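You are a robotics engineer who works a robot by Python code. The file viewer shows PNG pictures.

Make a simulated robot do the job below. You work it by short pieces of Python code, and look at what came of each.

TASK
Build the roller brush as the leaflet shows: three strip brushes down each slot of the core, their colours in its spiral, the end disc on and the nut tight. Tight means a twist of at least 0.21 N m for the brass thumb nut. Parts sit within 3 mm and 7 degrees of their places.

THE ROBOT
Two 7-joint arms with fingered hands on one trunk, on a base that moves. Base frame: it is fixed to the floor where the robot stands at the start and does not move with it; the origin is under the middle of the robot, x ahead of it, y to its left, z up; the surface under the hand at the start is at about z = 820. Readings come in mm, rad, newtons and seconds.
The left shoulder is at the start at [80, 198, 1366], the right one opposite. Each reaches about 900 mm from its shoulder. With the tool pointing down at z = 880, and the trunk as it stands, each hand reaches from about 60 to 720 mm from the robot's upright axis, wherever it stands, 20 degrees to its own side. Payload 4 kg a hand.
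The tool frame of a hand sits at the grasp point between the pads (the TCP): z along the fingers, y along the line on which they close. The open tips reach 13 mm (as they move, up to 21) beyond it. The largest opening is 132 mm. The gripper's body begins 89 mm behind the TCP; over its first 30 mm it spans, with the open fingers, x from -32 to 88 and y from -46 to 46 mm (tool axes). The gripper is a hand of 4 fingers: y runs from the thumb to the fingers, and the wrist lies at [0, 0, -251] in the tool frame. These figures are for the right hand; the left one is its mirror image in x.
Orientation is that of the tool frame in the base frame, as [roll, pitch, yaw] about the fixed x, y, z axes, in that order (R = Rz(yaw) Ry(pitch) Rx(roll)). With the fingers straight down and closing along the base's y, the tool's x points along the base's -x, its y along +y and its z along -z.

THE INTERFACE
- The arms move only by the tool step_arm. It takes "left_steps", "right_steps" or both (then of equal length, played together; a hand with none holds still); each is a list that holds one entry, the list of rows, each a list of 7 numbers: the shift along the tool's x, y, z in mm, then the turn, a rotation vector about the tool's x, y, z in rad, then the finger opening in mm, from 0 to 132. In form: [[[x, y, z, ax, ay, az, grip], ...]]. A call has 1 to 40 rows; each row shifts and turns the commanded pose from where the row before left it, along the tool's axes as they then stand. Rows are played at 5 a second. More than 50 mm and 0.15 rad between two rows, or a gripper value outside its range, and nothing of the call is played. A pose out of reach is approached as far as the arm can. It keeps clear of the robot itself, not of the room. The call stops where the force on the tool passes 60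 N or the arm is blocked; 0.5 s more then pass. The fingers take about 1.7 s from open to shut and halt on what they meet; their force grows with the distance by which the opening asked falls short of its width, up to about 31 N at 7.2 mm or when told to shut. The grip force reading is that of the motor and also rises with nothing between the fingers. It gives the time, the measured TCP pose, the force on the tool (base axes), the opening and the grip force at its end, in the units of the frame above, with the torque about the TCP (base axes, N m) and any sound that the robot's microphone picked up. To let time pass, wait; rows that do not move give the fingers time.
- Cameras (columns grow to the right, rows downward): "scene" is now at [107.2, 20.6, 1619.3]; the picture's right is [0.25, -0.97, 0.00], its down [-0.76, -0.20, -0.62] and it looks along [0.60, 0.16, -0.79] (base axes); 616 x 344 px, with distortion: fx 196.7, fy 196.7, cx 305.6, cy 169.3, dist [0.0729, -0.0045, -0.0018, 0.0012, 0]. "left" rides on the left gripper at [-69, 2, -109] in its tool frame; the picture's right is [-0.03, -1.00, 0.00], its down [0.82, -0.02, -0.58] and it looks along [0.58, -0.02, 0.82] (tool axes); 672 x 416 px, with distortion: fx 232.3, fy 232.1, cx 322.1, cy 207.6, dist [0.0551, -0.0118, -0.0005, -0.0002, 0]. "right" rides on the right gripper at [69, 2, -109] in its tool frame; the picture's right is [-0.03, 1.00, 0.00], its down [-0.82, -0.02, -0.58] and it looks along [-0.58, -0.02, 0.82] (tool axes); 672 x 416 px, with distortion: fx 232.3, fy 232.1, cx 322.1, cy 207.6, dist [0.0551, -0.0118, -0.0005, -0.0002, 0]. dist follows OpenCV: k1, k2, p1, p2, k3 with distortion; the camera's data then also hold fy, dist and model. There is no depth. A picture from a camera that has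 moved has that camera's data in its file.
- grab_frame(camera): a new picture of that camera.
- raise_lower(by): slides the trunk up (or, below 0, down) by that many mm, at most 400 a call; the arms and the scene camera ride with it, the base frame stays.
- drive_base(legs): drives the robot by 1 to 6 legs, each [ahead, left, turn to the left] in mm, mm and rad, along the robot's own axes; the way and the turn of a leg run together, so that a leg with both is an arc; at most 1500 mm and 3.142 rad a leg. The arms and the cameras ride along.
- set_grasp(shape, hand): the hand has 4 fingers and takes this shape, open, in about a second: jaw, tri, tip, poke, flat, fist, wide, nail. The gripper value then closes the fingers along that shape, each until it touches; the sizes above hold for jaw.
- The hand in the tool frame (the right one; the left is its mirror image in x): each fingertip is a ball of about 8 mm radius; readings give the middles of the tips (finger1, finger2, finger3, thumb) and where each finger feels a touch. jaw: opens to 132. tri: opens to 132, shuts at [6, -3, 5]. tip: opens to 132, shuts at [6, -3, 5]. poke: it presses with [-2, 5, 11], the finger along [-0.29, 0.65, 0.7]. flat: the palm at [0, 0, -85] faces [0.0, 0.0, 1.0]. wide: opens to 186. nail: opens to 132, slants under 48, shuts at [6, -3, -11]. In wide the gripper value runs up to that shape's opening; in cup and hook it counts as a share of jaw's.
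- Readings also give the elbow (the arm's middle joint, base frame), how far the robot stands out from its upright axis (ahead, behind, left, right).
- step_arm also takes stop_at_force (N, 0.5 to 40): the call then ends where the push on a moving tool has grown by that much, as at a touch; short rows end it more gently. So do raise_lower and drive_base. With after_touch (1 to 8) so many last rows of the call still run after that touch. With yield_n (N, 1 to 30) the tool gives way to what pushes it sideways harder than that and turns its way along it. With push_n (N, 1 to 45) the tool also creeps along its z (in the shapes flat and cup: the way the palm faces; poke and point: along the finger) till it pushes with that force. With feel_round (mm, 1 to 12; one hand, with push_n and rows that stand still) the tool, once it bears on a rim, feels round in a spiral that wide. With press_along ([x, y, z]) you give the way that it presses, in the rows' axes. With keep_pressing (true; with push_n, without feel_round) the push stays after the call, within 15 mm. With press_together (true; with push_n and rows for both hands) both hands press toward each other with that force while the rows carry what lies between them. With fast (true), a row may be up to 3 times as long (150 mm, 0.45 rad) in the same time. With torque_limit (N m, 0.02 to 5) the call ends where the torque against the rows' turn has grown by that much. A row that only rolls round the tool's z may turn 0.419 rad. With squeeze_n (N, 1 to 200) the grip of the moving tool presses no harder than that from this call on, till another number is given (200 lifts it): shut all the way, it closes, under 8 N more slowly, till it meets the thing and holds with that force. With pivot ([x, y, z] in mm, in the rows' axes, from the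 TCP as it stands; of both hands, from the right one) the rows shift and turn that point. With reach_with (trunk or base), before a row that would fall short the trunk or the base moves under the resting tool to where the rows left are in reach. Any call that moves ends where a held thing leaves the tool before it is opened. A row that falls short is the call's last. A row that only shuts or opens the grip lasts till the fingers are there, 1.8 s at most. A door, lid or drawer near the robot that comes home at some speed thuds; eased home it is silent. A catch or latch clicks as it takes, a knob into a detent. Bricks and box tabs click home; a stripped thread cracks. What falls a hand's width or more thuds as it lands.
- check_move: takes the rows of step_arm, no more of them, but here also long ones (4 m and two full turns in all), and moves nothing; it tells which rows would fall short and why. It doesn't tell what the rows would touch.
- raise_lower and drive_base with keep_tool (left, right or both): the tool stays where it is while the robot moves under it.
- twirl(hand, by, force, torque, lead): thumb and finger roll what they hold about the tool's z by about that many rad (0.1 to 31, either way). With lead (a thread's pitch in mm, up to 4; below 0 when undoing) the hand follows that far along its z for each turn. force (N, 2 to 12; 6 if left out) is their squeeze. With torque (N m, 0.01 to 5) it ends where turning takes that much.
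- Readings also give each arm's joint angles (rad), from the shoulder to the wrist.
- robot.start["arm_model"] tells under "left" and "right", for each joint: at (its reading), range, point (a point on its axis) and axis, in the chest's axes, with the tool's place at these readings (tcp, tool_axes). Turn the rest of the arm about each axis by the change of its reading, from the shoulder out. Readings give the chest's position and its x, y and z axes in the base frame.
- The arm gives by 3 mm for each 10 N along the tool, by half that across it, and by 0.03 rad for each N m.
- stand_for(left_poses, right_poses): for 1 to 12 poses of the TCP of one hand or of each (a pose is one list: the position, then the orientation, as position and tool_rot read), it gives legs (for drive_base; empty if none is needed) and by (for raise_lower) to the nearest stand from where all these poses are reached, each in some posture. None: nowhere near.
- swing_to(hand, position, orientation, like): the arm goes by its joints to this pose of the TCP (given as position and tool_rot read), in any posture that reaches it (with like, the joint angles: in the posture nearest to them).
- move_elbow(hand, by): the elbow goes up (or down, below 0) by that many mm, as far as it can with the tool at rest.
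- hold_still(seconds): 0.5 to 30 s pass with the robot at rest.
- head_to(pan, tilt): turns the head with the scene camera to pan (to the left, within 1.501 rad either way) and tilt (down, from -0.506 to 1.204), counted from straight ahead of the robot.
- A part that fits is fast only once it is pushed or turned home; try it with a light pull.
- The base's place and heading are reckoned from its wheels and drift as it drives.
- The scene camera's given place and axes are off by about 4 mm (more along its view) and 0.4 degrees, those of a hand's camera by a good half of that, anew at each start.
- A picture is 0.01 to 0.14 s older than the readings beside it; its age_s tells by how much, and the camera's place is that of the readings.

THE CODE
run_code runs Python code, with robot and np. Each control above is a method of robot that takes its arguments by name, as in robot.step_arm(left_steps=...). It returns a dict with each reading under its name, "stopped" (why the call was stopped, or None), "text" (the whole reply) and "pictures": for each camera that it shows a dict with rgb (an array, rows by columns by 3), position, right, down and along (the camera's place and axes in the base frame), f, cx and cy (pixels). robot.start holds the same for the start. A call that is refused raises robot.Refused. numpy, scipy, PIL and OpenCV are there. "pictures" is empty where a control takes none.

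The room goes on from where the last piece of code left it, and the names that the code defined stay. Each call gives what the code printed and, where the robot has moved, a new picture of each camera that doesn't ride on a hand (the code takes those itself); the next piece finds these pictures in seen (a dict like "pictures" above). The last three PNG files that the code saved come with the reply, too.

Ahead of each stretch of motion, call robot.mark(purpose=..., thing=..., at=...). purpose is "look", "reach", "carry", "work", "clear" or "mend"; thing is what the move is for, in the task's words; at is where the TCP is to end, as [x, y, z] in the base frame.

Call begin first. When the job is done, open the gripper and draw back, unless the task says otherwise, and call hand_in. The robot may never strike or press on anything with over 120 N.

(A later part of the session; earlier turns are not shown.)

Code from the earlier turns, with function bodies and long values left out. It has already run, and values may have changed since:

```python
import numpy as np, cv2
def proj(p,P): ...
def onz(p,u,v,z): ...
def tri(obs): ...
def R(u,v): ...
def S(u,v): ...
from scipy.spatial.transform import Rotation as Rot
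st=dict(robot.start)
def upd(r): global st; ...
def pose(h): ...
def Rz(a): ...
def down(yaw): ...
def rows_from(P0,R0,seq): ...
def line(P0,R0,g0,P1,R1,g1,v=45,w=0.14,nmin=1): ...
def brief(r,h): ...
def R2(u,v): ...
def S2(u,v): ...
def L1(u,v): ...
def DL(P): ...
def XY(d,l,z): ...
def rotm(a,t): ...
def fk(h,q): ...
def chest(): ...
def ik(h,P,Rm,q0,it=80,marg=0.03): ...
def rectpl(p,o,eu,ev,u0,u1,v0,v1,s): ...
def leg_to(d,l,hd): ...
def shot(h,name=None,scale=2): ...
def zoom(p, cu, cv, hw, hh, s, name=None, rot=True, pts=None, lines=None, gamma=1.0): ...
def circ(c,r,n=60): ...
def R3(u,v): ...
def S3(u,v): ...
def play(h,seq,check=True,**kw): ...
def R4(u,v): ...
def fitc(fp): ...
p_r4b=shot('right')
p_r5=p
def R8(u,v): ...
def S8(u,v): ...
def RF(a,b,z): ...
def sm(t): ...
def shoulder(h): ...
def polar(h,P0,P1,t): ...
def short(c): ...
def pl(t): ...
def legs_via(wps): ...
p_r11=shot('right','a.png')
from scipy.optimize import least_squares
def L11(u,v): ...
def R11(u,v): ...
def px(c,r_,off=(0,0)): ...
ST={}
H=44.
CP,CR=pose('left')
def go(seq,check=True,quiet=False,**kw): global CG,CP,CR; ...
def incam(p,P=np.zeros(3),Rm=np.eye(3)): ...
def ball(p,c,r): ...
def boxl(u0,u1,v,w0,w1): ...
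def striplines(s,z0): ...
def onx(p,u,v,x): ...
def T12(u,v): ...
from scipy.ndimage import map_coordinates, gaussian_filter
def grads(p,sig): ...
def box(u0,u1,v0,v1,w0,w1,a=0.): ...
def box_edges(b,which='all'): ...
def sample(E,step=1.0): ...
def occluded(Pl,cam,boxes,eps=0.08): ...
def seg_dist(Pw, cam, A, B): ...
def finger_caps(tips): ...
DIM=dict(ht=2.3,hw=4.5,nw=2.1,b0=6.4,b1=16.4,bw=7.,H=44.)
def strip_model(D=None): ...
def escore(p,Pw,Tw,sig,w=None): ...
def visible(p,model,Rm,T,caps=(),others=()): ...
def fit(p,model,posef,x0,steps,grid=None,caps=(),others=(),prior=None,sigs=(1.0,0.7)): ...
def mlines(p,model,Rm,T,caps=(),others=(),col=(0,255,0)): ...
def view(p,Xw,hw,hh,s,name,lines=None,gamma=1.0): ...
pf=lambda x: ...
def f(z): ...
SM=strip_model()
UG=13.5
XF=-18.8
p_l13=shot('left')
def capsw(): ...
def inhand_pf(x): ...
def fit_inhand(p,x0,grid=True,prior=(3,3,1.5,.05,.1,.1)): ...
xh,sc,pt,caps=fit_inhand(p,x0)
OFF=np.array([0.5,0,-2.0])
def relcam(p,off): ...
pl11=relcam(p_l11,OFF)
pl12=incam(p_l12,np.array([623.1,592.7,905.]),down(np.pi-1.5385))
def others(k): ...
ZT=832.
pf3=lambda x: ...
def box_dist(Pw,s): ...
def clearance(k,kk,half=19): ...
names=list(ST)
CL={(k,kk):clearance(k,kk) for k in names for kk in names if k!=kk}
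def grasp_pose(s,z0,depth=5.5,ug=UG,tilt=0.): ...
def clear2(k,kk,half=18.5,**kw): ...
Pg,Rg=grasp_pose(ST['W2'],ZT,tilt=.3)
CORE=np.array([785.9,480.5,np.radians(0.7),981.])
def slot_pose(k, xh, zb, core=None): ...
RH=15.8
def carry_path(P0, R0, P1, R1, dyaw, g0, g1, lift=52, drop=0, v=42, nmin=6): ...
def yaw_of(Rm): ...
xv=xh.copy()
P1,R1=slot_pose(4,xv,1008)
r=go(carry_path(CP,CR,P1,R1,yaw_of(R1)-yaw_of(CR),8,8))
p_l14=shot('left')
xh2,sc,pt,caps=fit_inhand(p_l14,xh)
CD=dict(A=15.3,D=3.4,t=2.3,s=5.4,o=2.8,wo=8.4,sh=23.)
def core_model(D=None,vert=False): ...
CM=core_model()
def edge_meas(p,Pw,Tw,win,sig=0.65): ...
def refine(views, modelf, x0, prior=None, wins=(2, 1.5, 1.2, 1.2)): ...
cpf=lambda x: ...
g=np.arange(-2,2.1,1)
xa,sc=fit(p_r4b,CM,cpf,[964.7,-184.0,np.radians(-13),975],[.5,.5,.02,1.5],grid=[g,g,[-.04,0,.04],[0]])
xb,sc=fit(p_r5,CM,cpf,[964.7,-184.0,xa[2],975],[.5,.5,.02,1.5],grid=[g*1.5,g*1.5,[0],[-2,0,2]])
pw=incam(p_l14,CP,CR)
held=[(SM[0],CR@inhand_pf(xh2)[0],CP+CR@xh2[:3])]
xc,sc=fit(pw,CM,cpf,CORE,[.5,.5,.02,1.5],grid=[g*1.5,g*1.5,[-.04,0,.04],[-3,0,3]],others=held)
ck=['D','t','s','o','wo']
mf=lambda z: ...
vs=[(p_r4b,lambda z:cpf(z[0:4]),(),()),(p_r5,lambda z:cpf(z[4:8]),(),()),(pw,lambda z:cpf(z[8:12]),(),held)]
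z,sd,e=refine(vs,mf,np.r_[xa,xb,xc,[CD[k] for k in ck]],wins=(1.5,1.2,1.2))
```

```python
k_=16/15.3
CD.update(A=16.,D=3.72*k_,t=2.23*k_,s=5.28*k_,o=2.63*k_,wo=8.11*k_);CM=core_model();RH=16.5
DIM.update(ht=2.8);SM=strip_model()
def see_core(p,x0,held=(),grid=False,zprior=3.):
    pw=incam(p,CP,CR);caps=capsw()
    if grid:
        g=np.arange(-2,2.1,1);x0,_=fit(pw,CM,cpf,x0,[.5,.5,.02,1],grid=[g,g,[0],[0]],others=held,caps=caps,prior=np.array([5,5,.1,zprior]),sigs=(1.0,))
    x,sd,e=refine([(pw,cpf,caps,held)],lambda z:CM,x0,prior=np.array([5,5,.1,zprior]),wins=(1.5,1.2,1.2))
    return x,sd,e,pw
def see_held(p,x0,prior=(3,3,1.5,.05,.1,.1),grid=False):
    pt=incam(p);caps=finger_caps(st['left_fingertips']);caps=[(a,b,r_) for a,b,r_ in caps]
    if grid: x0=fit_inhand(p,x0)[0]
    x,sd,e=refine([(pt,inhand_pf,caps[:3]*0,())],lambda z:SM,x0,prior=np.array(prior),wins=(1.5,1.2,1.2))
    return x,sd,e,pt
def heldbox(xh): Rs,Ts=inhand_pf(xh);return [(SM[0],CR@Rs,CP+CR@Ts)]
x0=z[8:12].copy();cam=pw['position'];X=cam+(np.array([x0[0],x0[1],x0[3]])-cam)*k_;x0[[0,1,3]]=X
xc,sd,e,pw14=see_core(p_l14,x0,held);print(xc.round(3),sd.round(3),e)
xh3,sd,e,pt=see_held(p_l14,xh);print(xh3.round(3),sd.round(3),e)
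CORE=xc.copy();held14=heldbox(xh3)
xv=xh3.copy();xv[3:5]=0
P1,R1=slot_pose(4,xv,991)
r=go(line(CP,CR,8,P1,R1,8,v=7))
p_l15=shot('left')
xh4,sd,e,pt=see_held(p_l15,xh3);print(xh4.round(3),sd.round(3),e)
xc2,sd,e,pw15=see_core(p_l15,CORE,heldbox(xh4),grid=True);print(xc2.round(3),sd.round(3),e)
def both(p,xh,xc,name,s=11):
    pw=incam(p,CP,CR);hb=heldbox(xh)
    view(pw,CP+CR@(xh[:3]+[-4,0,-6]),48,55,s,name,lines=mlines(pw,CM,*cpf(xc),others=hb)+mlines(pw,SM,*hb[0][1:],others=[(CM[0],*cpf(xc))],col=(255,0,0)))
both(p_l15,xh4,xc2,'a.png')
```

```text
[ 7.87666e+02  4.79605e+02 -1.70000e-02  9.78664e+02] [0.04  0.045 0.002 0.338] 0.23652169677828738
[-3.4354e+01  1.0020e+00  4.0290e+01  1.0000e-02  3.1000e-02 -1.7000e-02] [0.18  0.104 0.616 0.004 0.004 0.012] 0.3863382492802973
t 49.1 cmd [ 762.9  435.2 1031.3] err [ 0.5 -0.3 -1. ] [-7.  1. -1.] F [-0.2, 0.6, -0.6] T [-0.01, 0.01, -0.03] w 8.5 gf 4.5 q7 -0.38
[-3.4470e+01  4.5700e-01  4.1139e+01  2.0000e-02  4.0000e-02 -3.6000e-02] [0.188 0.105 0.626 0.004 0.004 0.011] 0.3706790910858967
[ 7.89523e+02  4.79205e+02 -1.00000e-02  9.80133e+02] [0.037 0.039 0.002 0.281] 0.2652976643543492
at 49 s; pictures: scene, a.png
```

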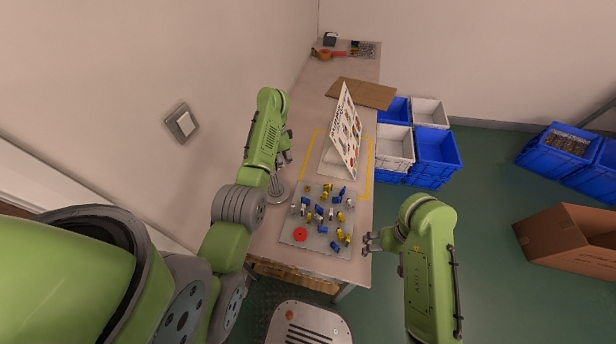

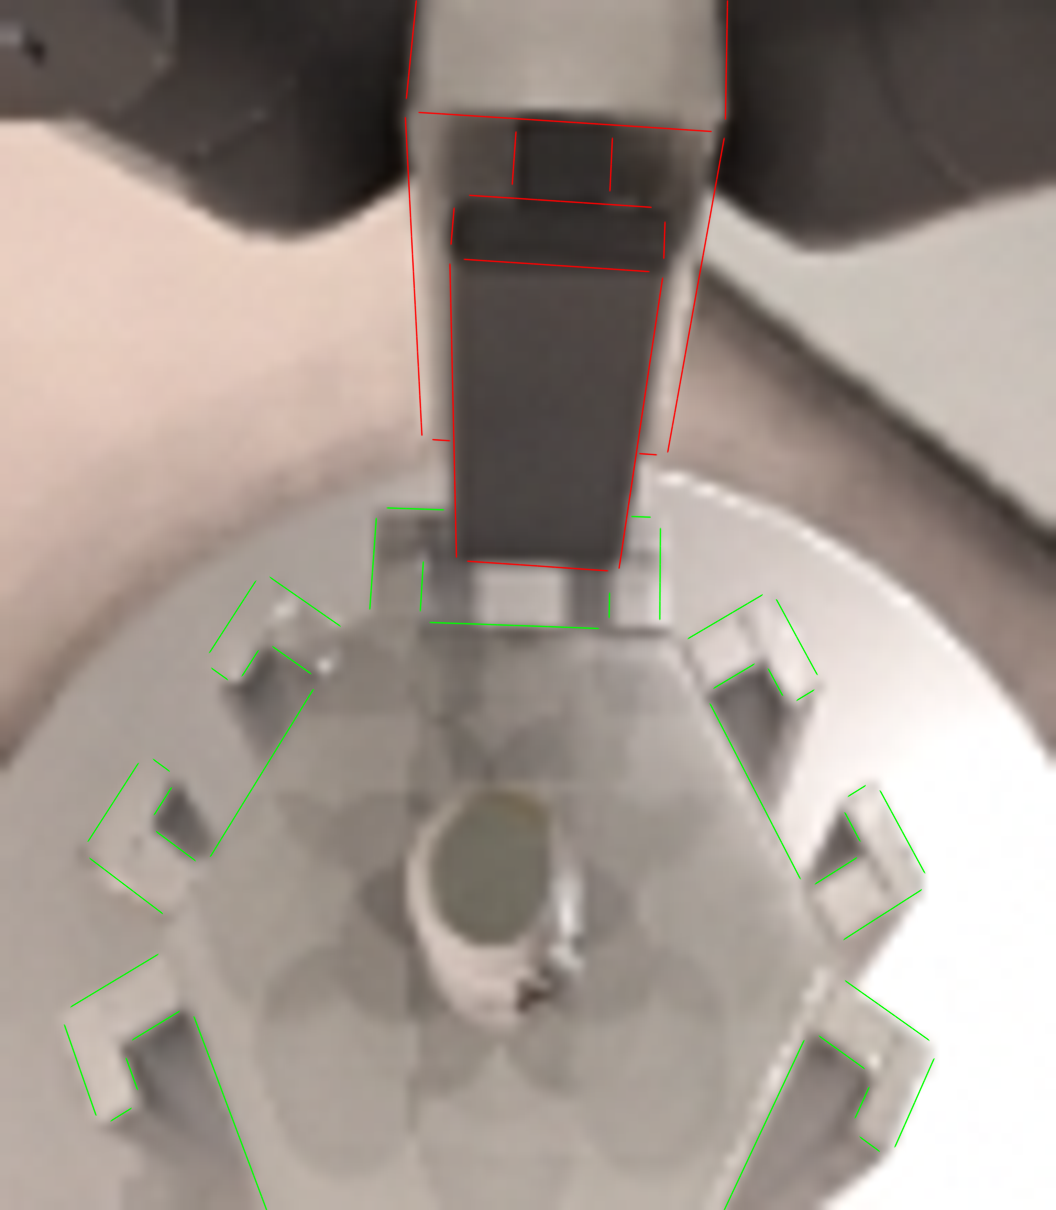

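```python
r=go([(CP,CR,0)],squeeze_n=16);print(r['left_fingertips'],r.get('left_touch'))
def relrep(xh,xc,k):
    Rs,Ts=inhand_pf(xh);Rw,Tw=CR@Rs,CP+CR@Ts;a=xc[2]+k*np.pi/3
    d=Rz(-a)@(Tw-[xc[0],xc[1],xc[3]])-[RH,0,0];rv=Rot.from_matrix(Rz(-a)@Rw).as_rotvec()
    print('head bottom vs slot: radial %.2f side %.2f height %.2f | roll %.3f pitch %.3f yaw %.3f'%(*d,*rv));return d,rv
def measure(k,name='a.png',gridc=True,gridh=False):
    global XH,XC,PL
    PL=shot('left')
    XH,sd,e,pt=see_held(PL,XH,grid=gridh);print('held',XH.round(3),round(e,2))
    XC,sd,e,pw=see_core(PL,XC,heldbox(XH),grid=gridc);print('core',XC.round(3),round(e,2))
    if name: both(PL,XH,XC,name)
    return relrep(XH,XC,k)
XH,XC=xh4,xc2
measure(4,gridh=True)
```

```text
t 49.7 cmd [ 762.9  435.2 1031.3] err [ 0.5 -0.6 -0.9] [-7.  2. -1.] F [0.2, -0.2, -0.8] T [0.01, 0.01, 0.01] w 9.2 gf 15.5 q7 -0.38
[[-18.9, 12.9, 5.4], [17.5, 4.6, 1.9], [18.0, -6.2, 2.7], [-18.0, -11.2, 4.8]] [[-18.1, 8.1, 4.9], None, None, [-18.2, -5.7, 5.0]]
held [-3.4282e+01  6.8500e-01  4.1549e+01  1.8000e-02  4.5000e-02 -3.7000e-02] 0.42
core [ 7.89544e+02  4.79469e+02 -1.10000e-02  9.80214e+02] 0.25
head bottom vs slot: radial 0.91 side -1.47 height 9.53 | roll 0.017 pitch 0.045 yaw -0.027
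at 50 s; pictures: scene, a.png
```

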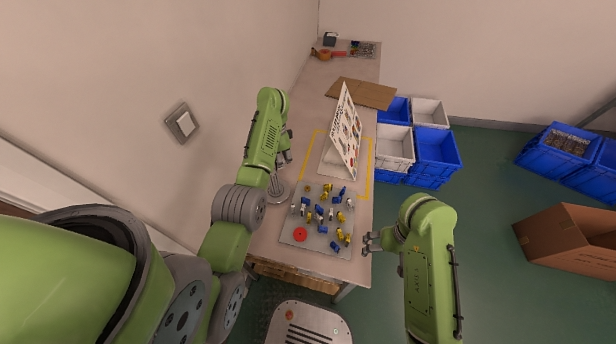

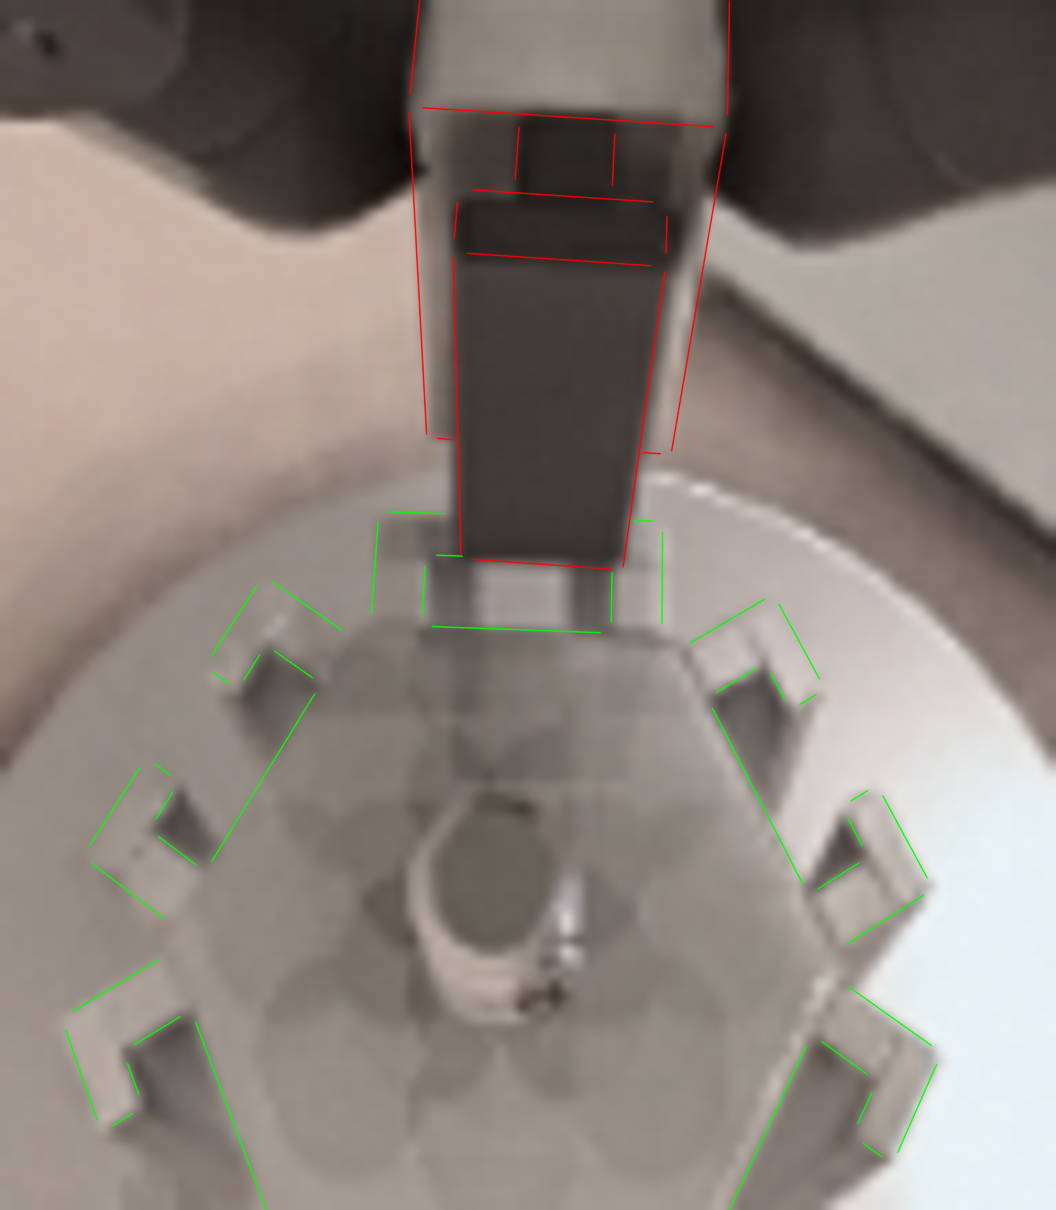

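```python
def caps_at(P,Rm,tips): return [(P+Rm@A,P+Rm@B,r_) for A,B,r_ in finger_caps(tips)]
tips13=[[-17.8,17.7,4.5],[18,17.7,3.7],[18.5,-16.8,4.1],[-18.3,-18.9,4.2]]
pl13=incam(p_l13,np.array([623.3,589.0,875.3]),down(np.pi-1.5215))
sets=[(pl12,'W1'),(pl13,'W1'),(pl11,'Y2'),(pl11,'Y3'),(pl11,'B3'),(pl12,'B6'),(pl12,'W3'),(pl13,'W3')]
keys=['ht','hw','nw','b0','b1','bw','H'];x0=[]
pf4=lambda x:(Rz(x[2]),np.array([x[0],x[1],x[3]]))
for p,k in sets:
    g=np.arange(-2,2.1,1);x,sc=fit(p,SM,pf3,ST[k],[.5,.5,.02],grid=[g,g,[0]],others=others(k));x0+=[*x,ZT]
n=len(sets)
vs=[(p,(lambda z,i=i:pf4(z[4*i:4*i+4])),(),others(k)) for i,(p,k) in enumerate(sets)]
pri=np.array([5,5,.2,.3]*n+[1]*7)
z,sd,e=refine(vs,lambda z:strip_model(dict(zip(keys,z[4*n:]))),np.r_[x0,[DIM[k] for k in keys]],prior=pri,wins=(1.5,1.2,1.2))
print(z[:4*n].reshape(-1,4).round(2),dict(zip(keys,z[4*n:].round(2))),sd[4*n:].round(2),e)
# head-on views only
sets2=sets[:2];n2=2
vs=[(p,(lambda z,i=i:pf4(z[4*i:4*i+4])),(),others(k)) for i,(p,k) in enumerate(sets2)]
z2,sd,e=refine(vs,lambda z:strip_model(dict(zip(keys,z[4*n2:]))),np.r_[z[:8],z[4*n:]],prior=np.array([5,5,.2,.3]*n2+[1]*6+[.1]),wins=(1.5,1.2,1.2))
print(z2[:8].round(2),dict(zip(keys,z2[8:].round(2))),sd[8:].round(2),e)
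DIMh=dict(zip(keys,z2[8:]));DIMa=dict(zip(keys,z[4*n:]))
for nm,D in [('old',DIM),('all',DIMa),('head-on',DIMh)]:
    SM=strip_model(D);print(nm)
    for p,Pc in [(p_l13,[-32.4,0.7,42.9]),(p_l14,xh3[:3]),(PL,XH[:3])]:
        x,sd,e,pt=see_held(p,np.r_[Pc,0,0.02,0],prior=(3,3,3,.1,.2,.2));print('  ',x.round(3),round(e,2))
```

```text
[[ 6.2176e+02  6.2153e+02 -1.5400e+00  8.3277e+02]
 [ 6.2097e+02  6.2138e+02 -1.5300e+00  8.3264e+02]
 [ 4.6335e+02  4.7573e+02  2.4700e+00  8.3201e+02]
 [ 4.0546e+02  5.0638e+02 -1.1800e+00  8.3189e+02]
 [ 5.2844e+02  5.2048e+02 -2.5600e+00  8.3199e+02]
 [ 4.1624e+02  5.4121e+02 -1.8000e-01  8.3154e+02]
 [ 6.1625e+02  5.0728e+02 -1.1500e+00  8.3196e+02]
 [ 6.1540e+02  5.0688e+02 -1.1500e+00  8.3205e+02]] {'ht': np.float64(2.89), 'hw': np.float64(4.68), 'nw': np.float64(2.15), 'b0': np.float64(6.49), 'b1': np.float64(16.23), 'bw': np.float64(6.85), 'H': np.float64(44.05)} [0.07 0.04 0.08 0.06 0.07 0.04 0.11] 0.37387612174613444
[621.76 621.56  -1.53 832.71 620.98 621.35  -1.53 832.54] {'ht': np.float64(2.97), 'hw': np.float64(4.7), 'nw': np.float64(2.12), 'b0': np.float64(6.8), 'b1': np.float64(16.47), 'bw': np.float64(6.99), 'H': np.float64(43.57)} [0.11 0.05 0.12 0.1  0.13 0.05 0.31] 0.31044250959665737
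old
   [-3.2470e+01  8.9800e-01  4.2252e+01 -5.0000e-03 -2.0000e-03 -4.0000e-03] 0.43
   [-3.4436e+01  1.0240e+00  3.9984e+01  1.0000e-02  3.0000e-02 -7.0000e-03] 0.39
   [-3.5767e+01  7.1300e-01  3.5077e+01  0.0000e+00 -3.0000e-03 -3.8000e-02] 0.31
all
   [-3.2610e+01  8.0400e-01  4.1758e+01 -2.0000e-03 -6.0000e-03 -1.0000e-02] 0.33
   [-3.4336e+01  1.0330e+00  4.0308e+01  9.0000e-03  3.0000e-02 -2.1000e-02] 0.28
   [-3.4942e+01  9.2700e-01  3.8759e+01 -1.0000e-02  2.3000e-02 -4.0000e-02] 0.33
head-on
   [-3.2379e+01  7.9900e-01  4.2791e+01 -3.0000e-03 -1.0000e-03 -8.0000e-03] 0.32
   [-3.4086e+01  1.0260e+00  4.1372e+01  9.0000e-03  3.5000e-02 -2.0000e-02] 0.26
   [-3.5072e+01  8.6100e-01  3.8184e+01 -6.0000e-03  1.9000e-02 -4.1000e-02] 0.34
at 50 s; pictures: none, as the robot has not moved
```

```python
DIM.update(ht=2.95,hw=4.7,nw=2.13,b0=6.7,b1=16.4,bw=6.95,H=43.8);SM=strip_model()
def see_held(p,x0,z0=None,prior=(2,2,.25,.015,.1,.05),grid=False):
    pt=incam(p);x0=np.array(x0,float)
    if z0 is not None: x0[2]=z0
    if grid:
        g=np.arange(-1.5,1.6,.75)
        x0,sc=fit(pt,SM,inhand_pf,x0,[.4,.4,.1,.005,.015,.015],grid=[g,g,[0],[0],[-.03,0,.03],[0]],prior=np.array([3,3,.05,.02,.1,.05]),sigs=(0.8,))
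    x,sd,e=refine([(pt,inhand_pf,(),())],lambda z:SM,x0,prior=np.array(prior),wins=(1.2,1.2,1.0))
    return x,sd,e,pt
ZH=41.5
def measure(k,name='a.png',gridc=True,gridh=True):
    global XH,XC,PL
    PL=shot('left')
    fr=[PL['rgb'].astype(float)]+[shot('left')['rgb'].astype(float) for _ in range(3)]
    PL['rgb']=np.round(np.mean(fr,0)).astype(np.uint8)
    XH,sd,e,pt=see_held(PL,XH,z0=ZH,grid=gridh);print('held',XH.round(3).tolist(),round(e,2))
    XC,sd,e,pw=see_core(PL,XC,heldbox(XH),grid=gridc);print('core',XC.round(3).tolist(),round(e,2))
    if name: both(PL,XH,XC,name)
    return relrep(XH,XC,k)
np.set_printoptions(suppress=True)
measure(4,None)
P1,R1=slot_pose(4,XH,XC[3]+3.5,XC)
r=go(line(CP,CR,0,P1,R1,0,v=3,w=.02))
measure(4)
```

```text
held [-34.29, 0.623, 41.597, 0.021, 0.044, -0.03] 0.31
core [789.55, 479.463, -0.011, 980.191] 0.27
head bottom vs slot: radial 0.90 side -1.41 height 9.50 | roll 0.021 pitch 0.044 yaw -0.020
t 50.6 cmd [ 766.8  436.1 1026.7] err [-0.7 -0.3  0.1] [-4. -3.  3.] F [0.0, -0.4, -0.1] T [0.02, 0.0, 0.03] w 9.2 gf 16.4 q7 -0.368
held [-34.45, 0.609, 41.571, 0.02, 0.047, -0.036] 0.29
core [789.389, 477.954, -0.014, 979.4] 0.27
head bottom vs slot: radial -1.54 side -0.57 height 4.31 | roll -0.001 pitch 0.003 yaw -0.002
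at 51 s; pictures: scene, a.png
```

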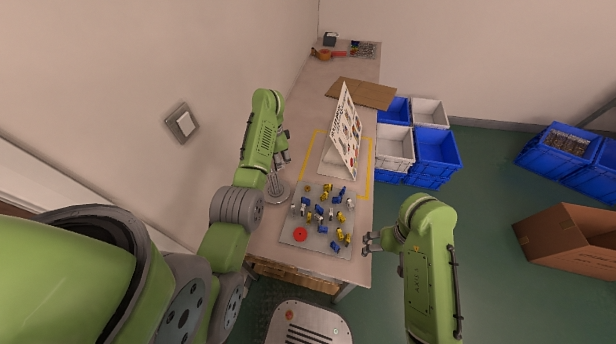

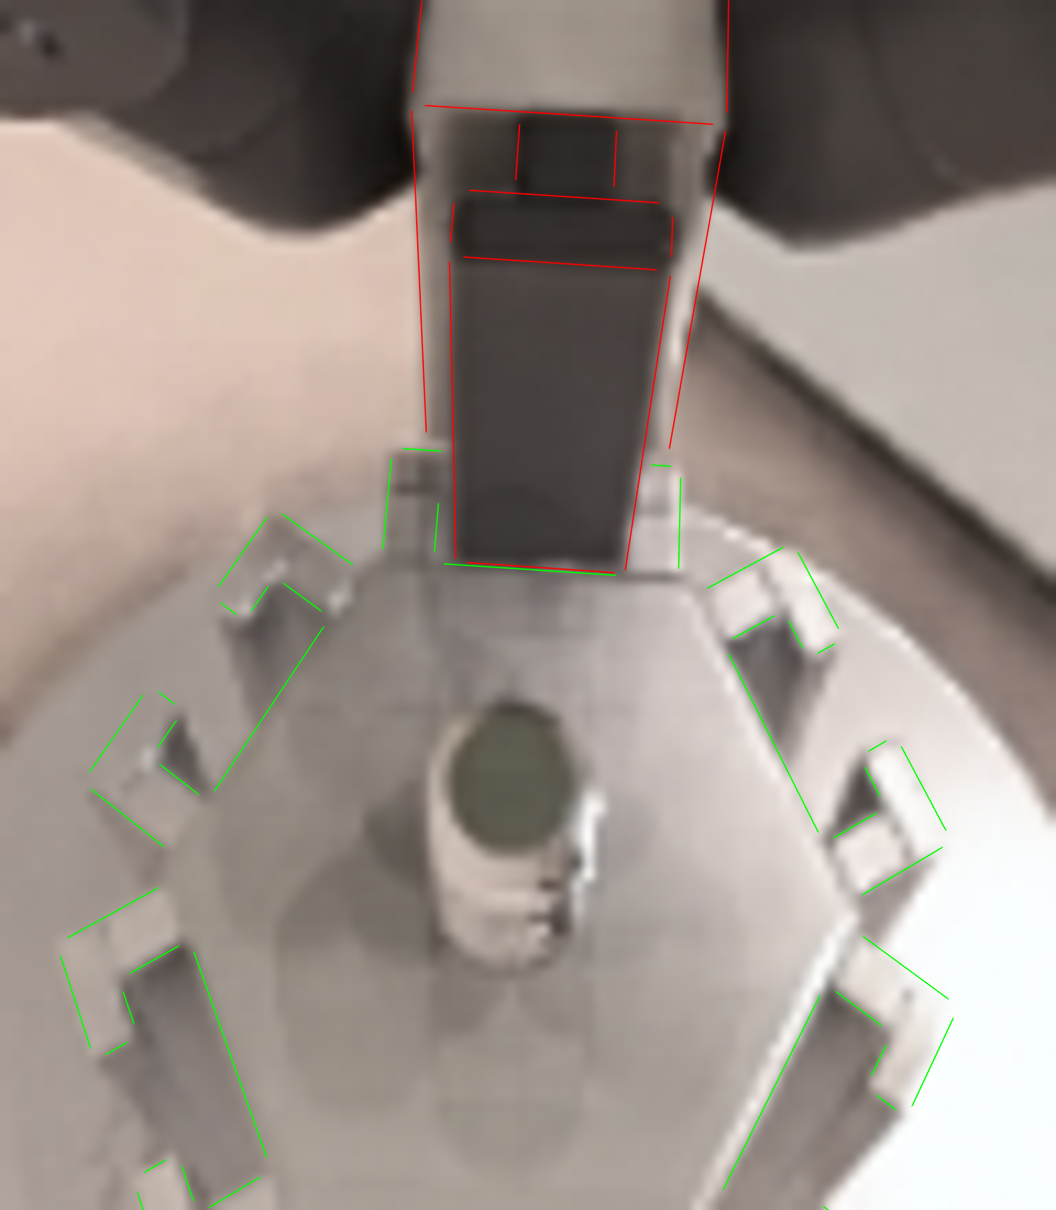

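```python
def shift(k,dr,ds,dz): return Rz(XC[2]+k*np.pi/3)@np.array([dr,ds,dz])
r=go([(CP+shift(4,1.5,0.55,-1.5),CR,0),(CP+shift(4,1.5,0.55,-1.5),CR,0)],check=False);print(r['left_joint angles'])
measure(4)
```

```text
t 51.3 cmd [ 766.5  434.5 1025.2] err [-0.6  0.9 -2.2] [-4. -3.  1.] F [0.8, 0.1, -0.2] T [0.0, -0.01, -0.01] w 9.2 gf 15.3 q7 -0.363
[0.115, 0.131, 1.304, 0.485, 2.239, 2.459, -0.363]
held [-34.307, 0.716, 41.605, 0.019, 0.044, -0.028] 0.3
core [789.381, 478.242, -0.015, 980.018] 0.28
head bottom vs slot: radial 0.35 side 0.04 height 2.17 | roll -0.003 pitch 0.000 yaw 0.006
at 51 s; pictures: scene, a.png
```

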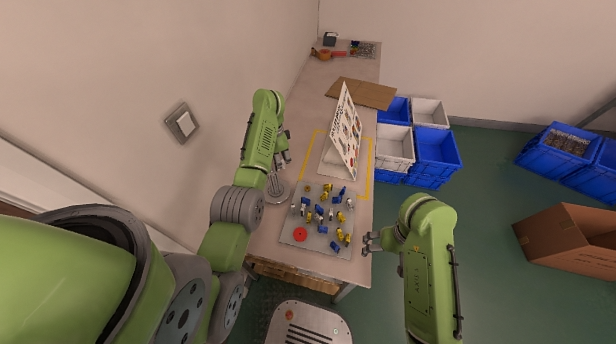

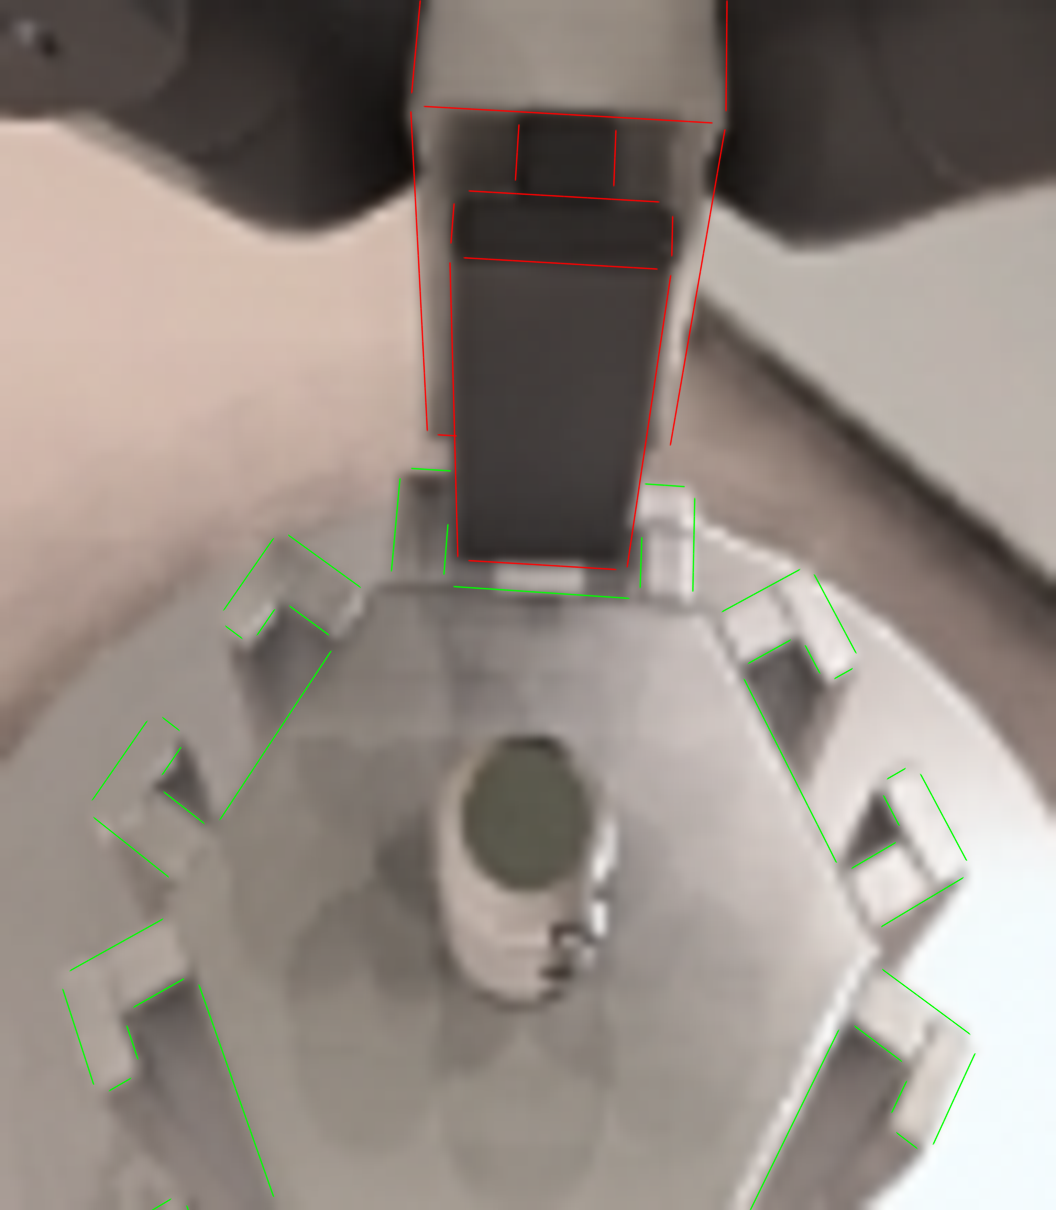

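```python
robot.mark(purpose='work',thing='white strip brush',at=[*CP[:2],925])
P0=CP+shift(4,-0.3,0,0)
r=go([(P0+[0,0,-z_],CR,0) for z_ in (0.7,1.7,2.7,3.7,4.7,6)],check=False,stop_at_force=3)
ZH=41.5
measure(4)
```

```text
t 52.8 cmd [ 766.7  434.8 1019.2] err [ 0.3 -1.4 -1.4] [-4. -3.  1.] F [-0.6, 0.8, -0.3] T [0.01, 0.01, -0.02] w 9.2 gf 16.2 q7 -0.349
held [-34.643, 0.685, 41.731, 0.021, 0.055, -0.025] 0.31
core [789.919, 478.947, -0.014, 980.272] 0.27
head bottom vs slot: radial 0.60 side -0.05 height -4.23 | roll -0.001 pitch 0.012 yaw 0.008
at 53 s; pictures: scene, a.png
```

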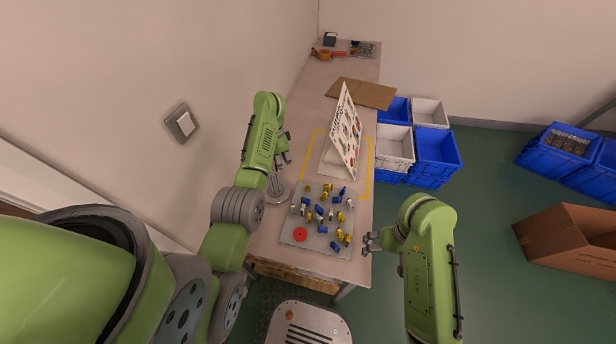

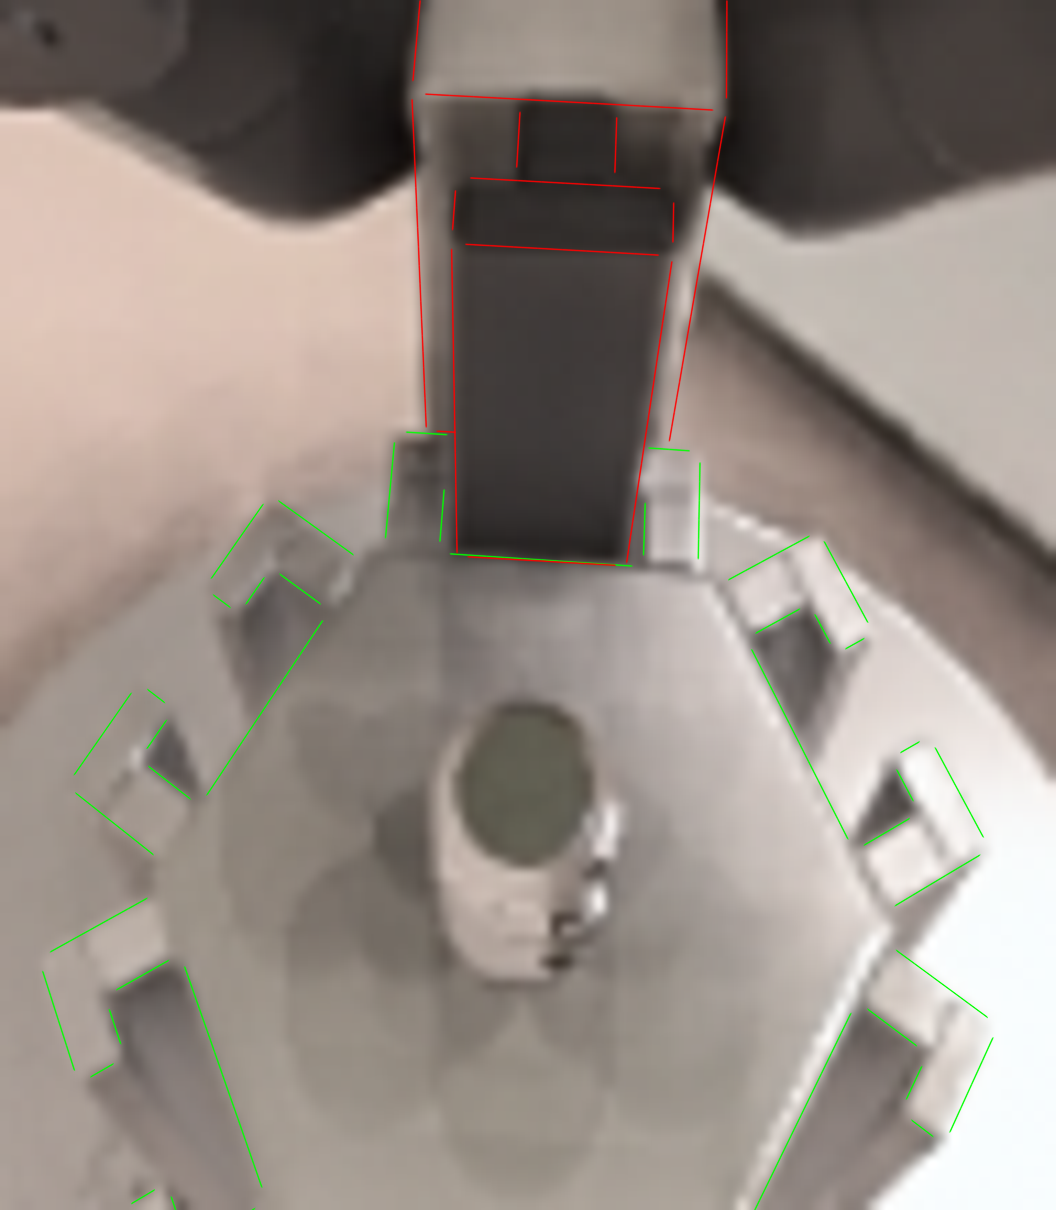

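```python
P0=CP+shift(4,-0.5,0,0)
r=go([(P0+[0,0,-z_],CR,0) for z_ in np.arange(5,51,5)],stop_at_force=6)
p=shot('left','a.png');print(r['left_fingertips'],r.get('left_touch'))
xc,sd,e,pw=see_core(p,XC,heldbox(XH),grid=True);print(xc,e)
```

```text
t 55.3 cmd [766.9 435.2 969.2] err [-1.5  0.7 -2.7] [-4. -3.  1.] F [1.1, -0.4, 0.0] T [-0.02, 0.01, 0.0] w 9.2 gf 15.8 q7 -0.258
[[-18.9, 12.9, 5.4], [17.5, 4.6, 1.9], [18.0, -6.2, 2.7], [-18.0, -11.2, 4.8]] [[-18.4, 8.2, 5.0], None, None, [-17.2, -5.7, 5.4]]
[790.18777997 478.53589111  -0.01433107 981.02637523] 0.2783944350543196
at 55 s; pictures: scene, a.png
```

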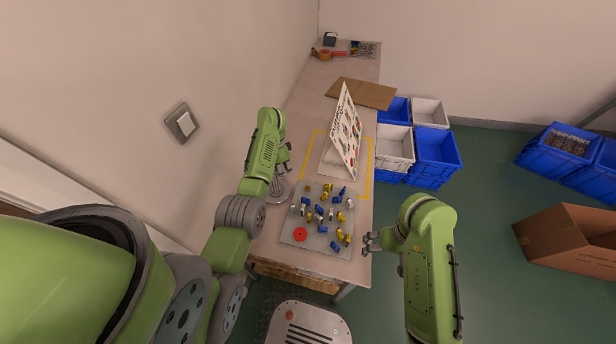

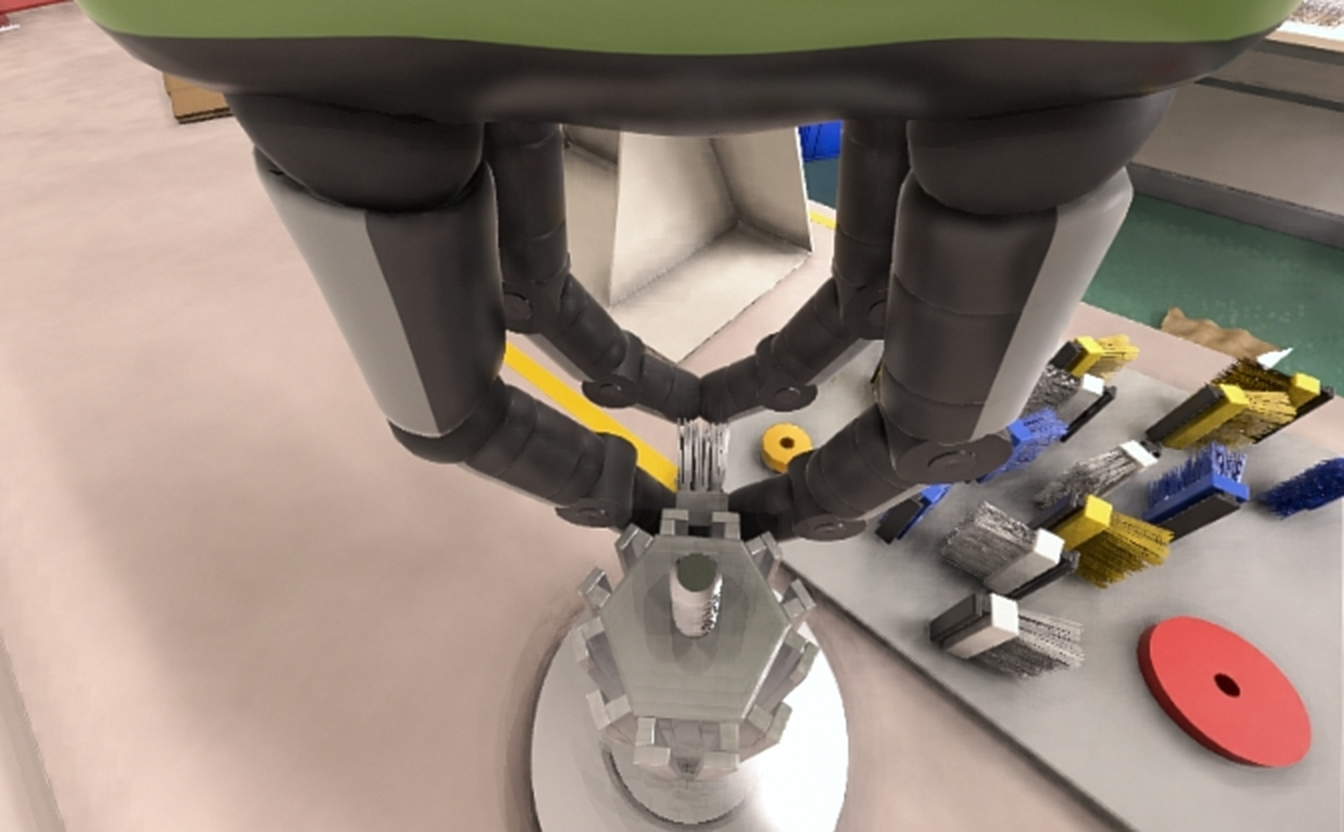

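```python
P0=CP.copy()
r=go([(P0+[0,0,-z_],CR,0) for z_ in np.linspace(5,47,9)],stop_at_force=6)
if r['stopped'] is None:
    robot.mark(purpose='clear',thing='white strip brush',at=[*CP[:2],1015])
    r=go([(CP,CR,24)],check=False);print(r['left_fingertips'])
    p=shot('left','a.png');shot('right','b.png')
```

```text
t 57.6 cmd [766.9 435.2 922.2] err [-1.4  0.2 -1.1] [-4. -1. -1.] F [0.7, 0.2, 0.6] T [-0.01, 0.03, 0.0] w 9.2 gf 16.0 q7 -0.178
t 58.7 cmd [766.9 435.2 922.2] err [-1.6 -0.  -0.9] [-3. -2.  2.] F [0.2, 0.2, -0.1] T [-0.04, 0.0, -0.02] w 23.6 gf 0.0 q7 -0.178
[[-17.8, 20.2, 5.1], [17.9, 16.7, 5.1], [17.8, -18.1, 4.9], [-18.2, -19.3, 5.2]]
at 59 s; pictures: scene, a.png, b.png
```

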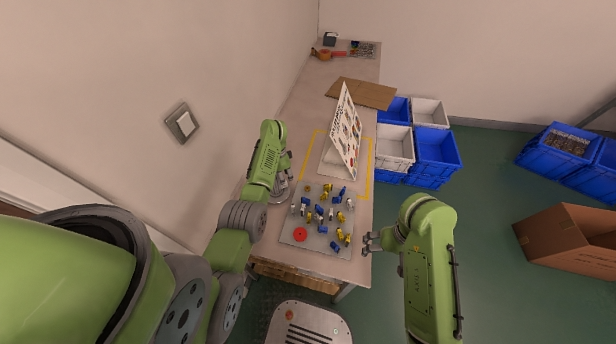

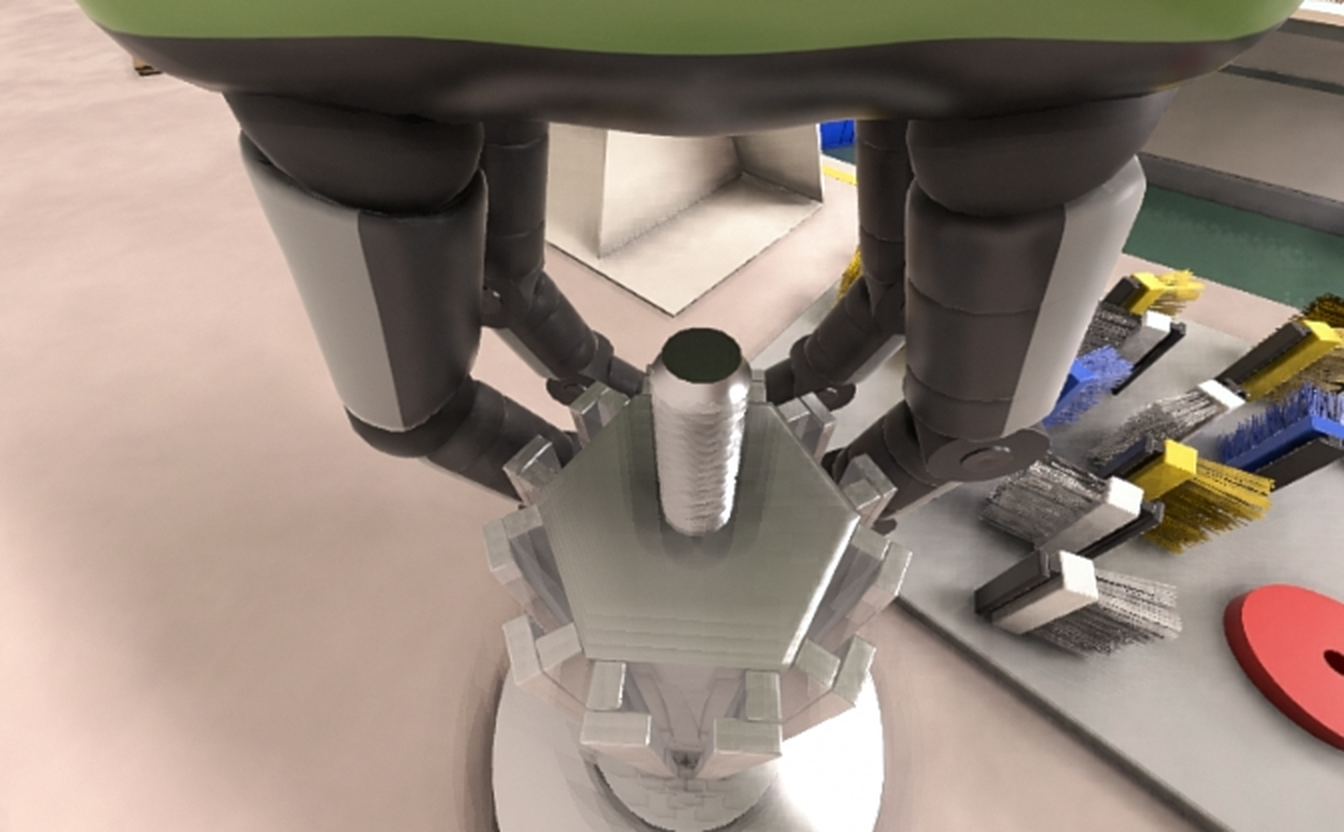

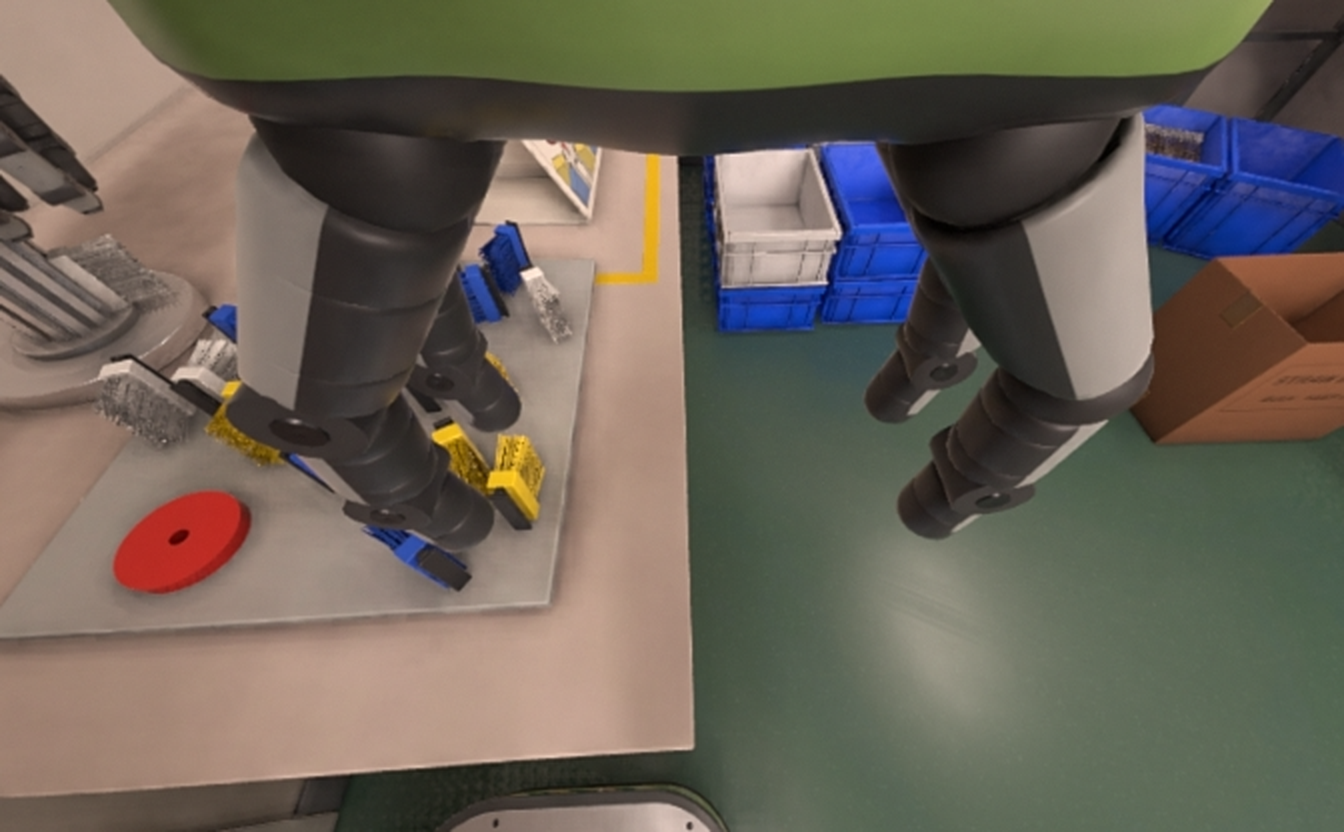

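```python
DONE={(4,0):'W1'};STall=dict(ST);ST.pop('W1')
# refine the strips that the first map placed only roughly
pr11=relcam(p_r11,OFF)
SH=shoulder('left')[:2]
def col(k,j): return 'WYB'[(k-4+j)%3]
def slot_yaw(k): return {4:59,5:119,0:179,1:239,2:-61,3:-1}[k]
def strip_yaw(n):
    s=ST[n];az=np.degrees(np.arctan2(*(s[:2]-SH)[::-1]));psi=(np.degrees(s[2])+180-az+48)%360-48;return psi+az
names=list(ST)
OPT=[(ug,t) for t in (0,.15,.3,.45) for ug in (13.5,11,16,20,24)]
def ocost(o,j): return {0:0,.15:60,.3:200,.45:300}[o[1]]*[3,1.2,1][j]+{13.5:0,11:8,16:3,20:15,24:40}[o[0]]
BL={}
for n in names:
    for o in OPT:
        BL[n,o]={m:min(clear2(n,m,half=18,depth=5,ug=o[0],tilt=o[1])) for m in names if m!=n and np.linalg.norm(ST[n][:2]-ST[m][:2])<110}
import random
SY={n:strip_yaw(n) for n in names};print({n:round(v) for n,v in SY.items()})
from functools import lru_cache
@lru_cache(None)
def best_opt(n,left,j):
    b=(1e9,None,None)
    for o in OPT:
        c=min([v for m,v in BL[n,o].items() if m in left]+[9])
        cost=ocost(o,j)+(max(0,3.5-c))**2*12
        if cost<b[0]: b=(cost,o,c)
    return b
NB={n:frozenset(BL[n,OPT[0]]) for n in names}
def total(plan,y0=59,show=False):
    left=set(n for n,_,_ in plan);y=y0;T=0
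    for n,k,j in plan:
        left.discard(n);c,o,cl=best_opt(n,frozenset(left&NB[n]),j)
        t=abs(SY[n]-y)+abs(slot_yaw(k)-SY[n]);y=slot_yaw(k)
        if o[1]>.2 and k in(1,2,3): c+=250 if k==2 else 120
        T+=c+t*0.5
        if show: print(n,'slot',k,'layer',j,'opt',o,'clear',cl,'yaw',round(SY[n]),'->',slot_yaw(k))
    return T
def search(iters=25000,seed=0,y0=59):
    rnd=random.Random(seed);pool={c:[n for n in ST if n[0]==c] for c in 'WYB'}
    for c in pool: rnd.shuffle(pool[c])
    plan=[[pool[col(k,j)].pop(),k,j] for j in range(3) for k in range(6) if (k,j) not in DONE]
    cur=total(plan,y0);best=(cur,[tuple(p) for p in plan])
    for it in range(iters):
        Tm=150*(1-it/iters)+2;a,b=rnd.sample(range(len(plan)),2);q=[list(p) for p in plan]
        if rnd.random()<.5:
            if q[a][2]!=q[b][2]: continue
            q.insert(b,q.pop(a))
        else:
            if q[a][0][0]!=q[b][0][0]: continue
            q[a][0],q[b][0]=q[b][0],q[a][0]
        c=total(q,y0)
        if c<cur or rnd.random()<np.exp((cur-c)/Tm):
            plan,cur=q,c
            if c<best[0]: best=(c,[tuple(p) for p in q])
    return best
res=sorted([search(seed=s) for s in range(6)]);print([round(r_[0]) for r_ in res]);PLAN=res[0][1];total(PLAN,show=True)
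```

```text
{'W2': -50, 'W3': 113, 'B1': 10, 'Y1': -62, 'B2': -9, 'W4': 176, 'B3': 34, 'Y2': -38, 'Y3': 115, 'Y4': -106, 'Y5': 214, 'W5': 118, 'Y6': -20, 'B4': -139, 'B5': -87, 'W6': -34, 'B6': 167}
[2406, 2421, 2452, 2461, 2559, 2582]
Y4 slot 2 layer 0 opt (16, 0) clear 3.6 yaw -106 -> -61
B4 slot 3 layer 0 opt (20, 0) clear 3.3 yaw -139 -> -1
Y6 slot 5 layer 0 opt (11, 0) clear 2.9 yaw -20 -> 119
W5 slot 1 layer 0 opt (11, 0) clear 1.5 yaw 118 -> 239
B6 slot 0 layer 0 opt (13.5, 0) clear 3.2 yaw 167 -> 179
W4 slot 0 layer 1 opt (16, 0.45) clear 2.1 yaw 176 -> 179
Y5 slot 1 layer 1 opt (13.5, 0) clear 9 yaw 214 -> 239
B3 slot 5 layer 1 opt (13.5, 0) clear 9 yaw 34 -> 119
W6 slot 3 layer 1 opt (13.5, 0) clear 9 yaw -34 -> -1
Y2 slot 4 layer 1 opt (13.5, 0.45) clear 4.0 yaw -38 -> 59
B5 slot 2 layer 1 opt (13.5, 0) clear 9 yaw -87 -> -61
W2 slot 2 layer 2 opt (11, 0) clear 1.4 yaw -50 -> -61
Y1 slot 3 layer 2 opt (20, 0) clear 5.2 yaw -62 -> -1
B2 slot 1 layer 2 opt (13.5, 0) clear 9 yaw -9 -> 239
Y3 slot 0 layer 2 opt (13.5, 0) clear 9 yaw 115 -> 179
W3 slot 5 layer 2 opt (13.5, 0.45) clear 4.5 yaw 113 -> 119
B1 slot 4 layer 2 opt (13.5, 0) clear 9 yaw 10 -> 59
at 59 s; pictures: none, as the robot has not moved
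```

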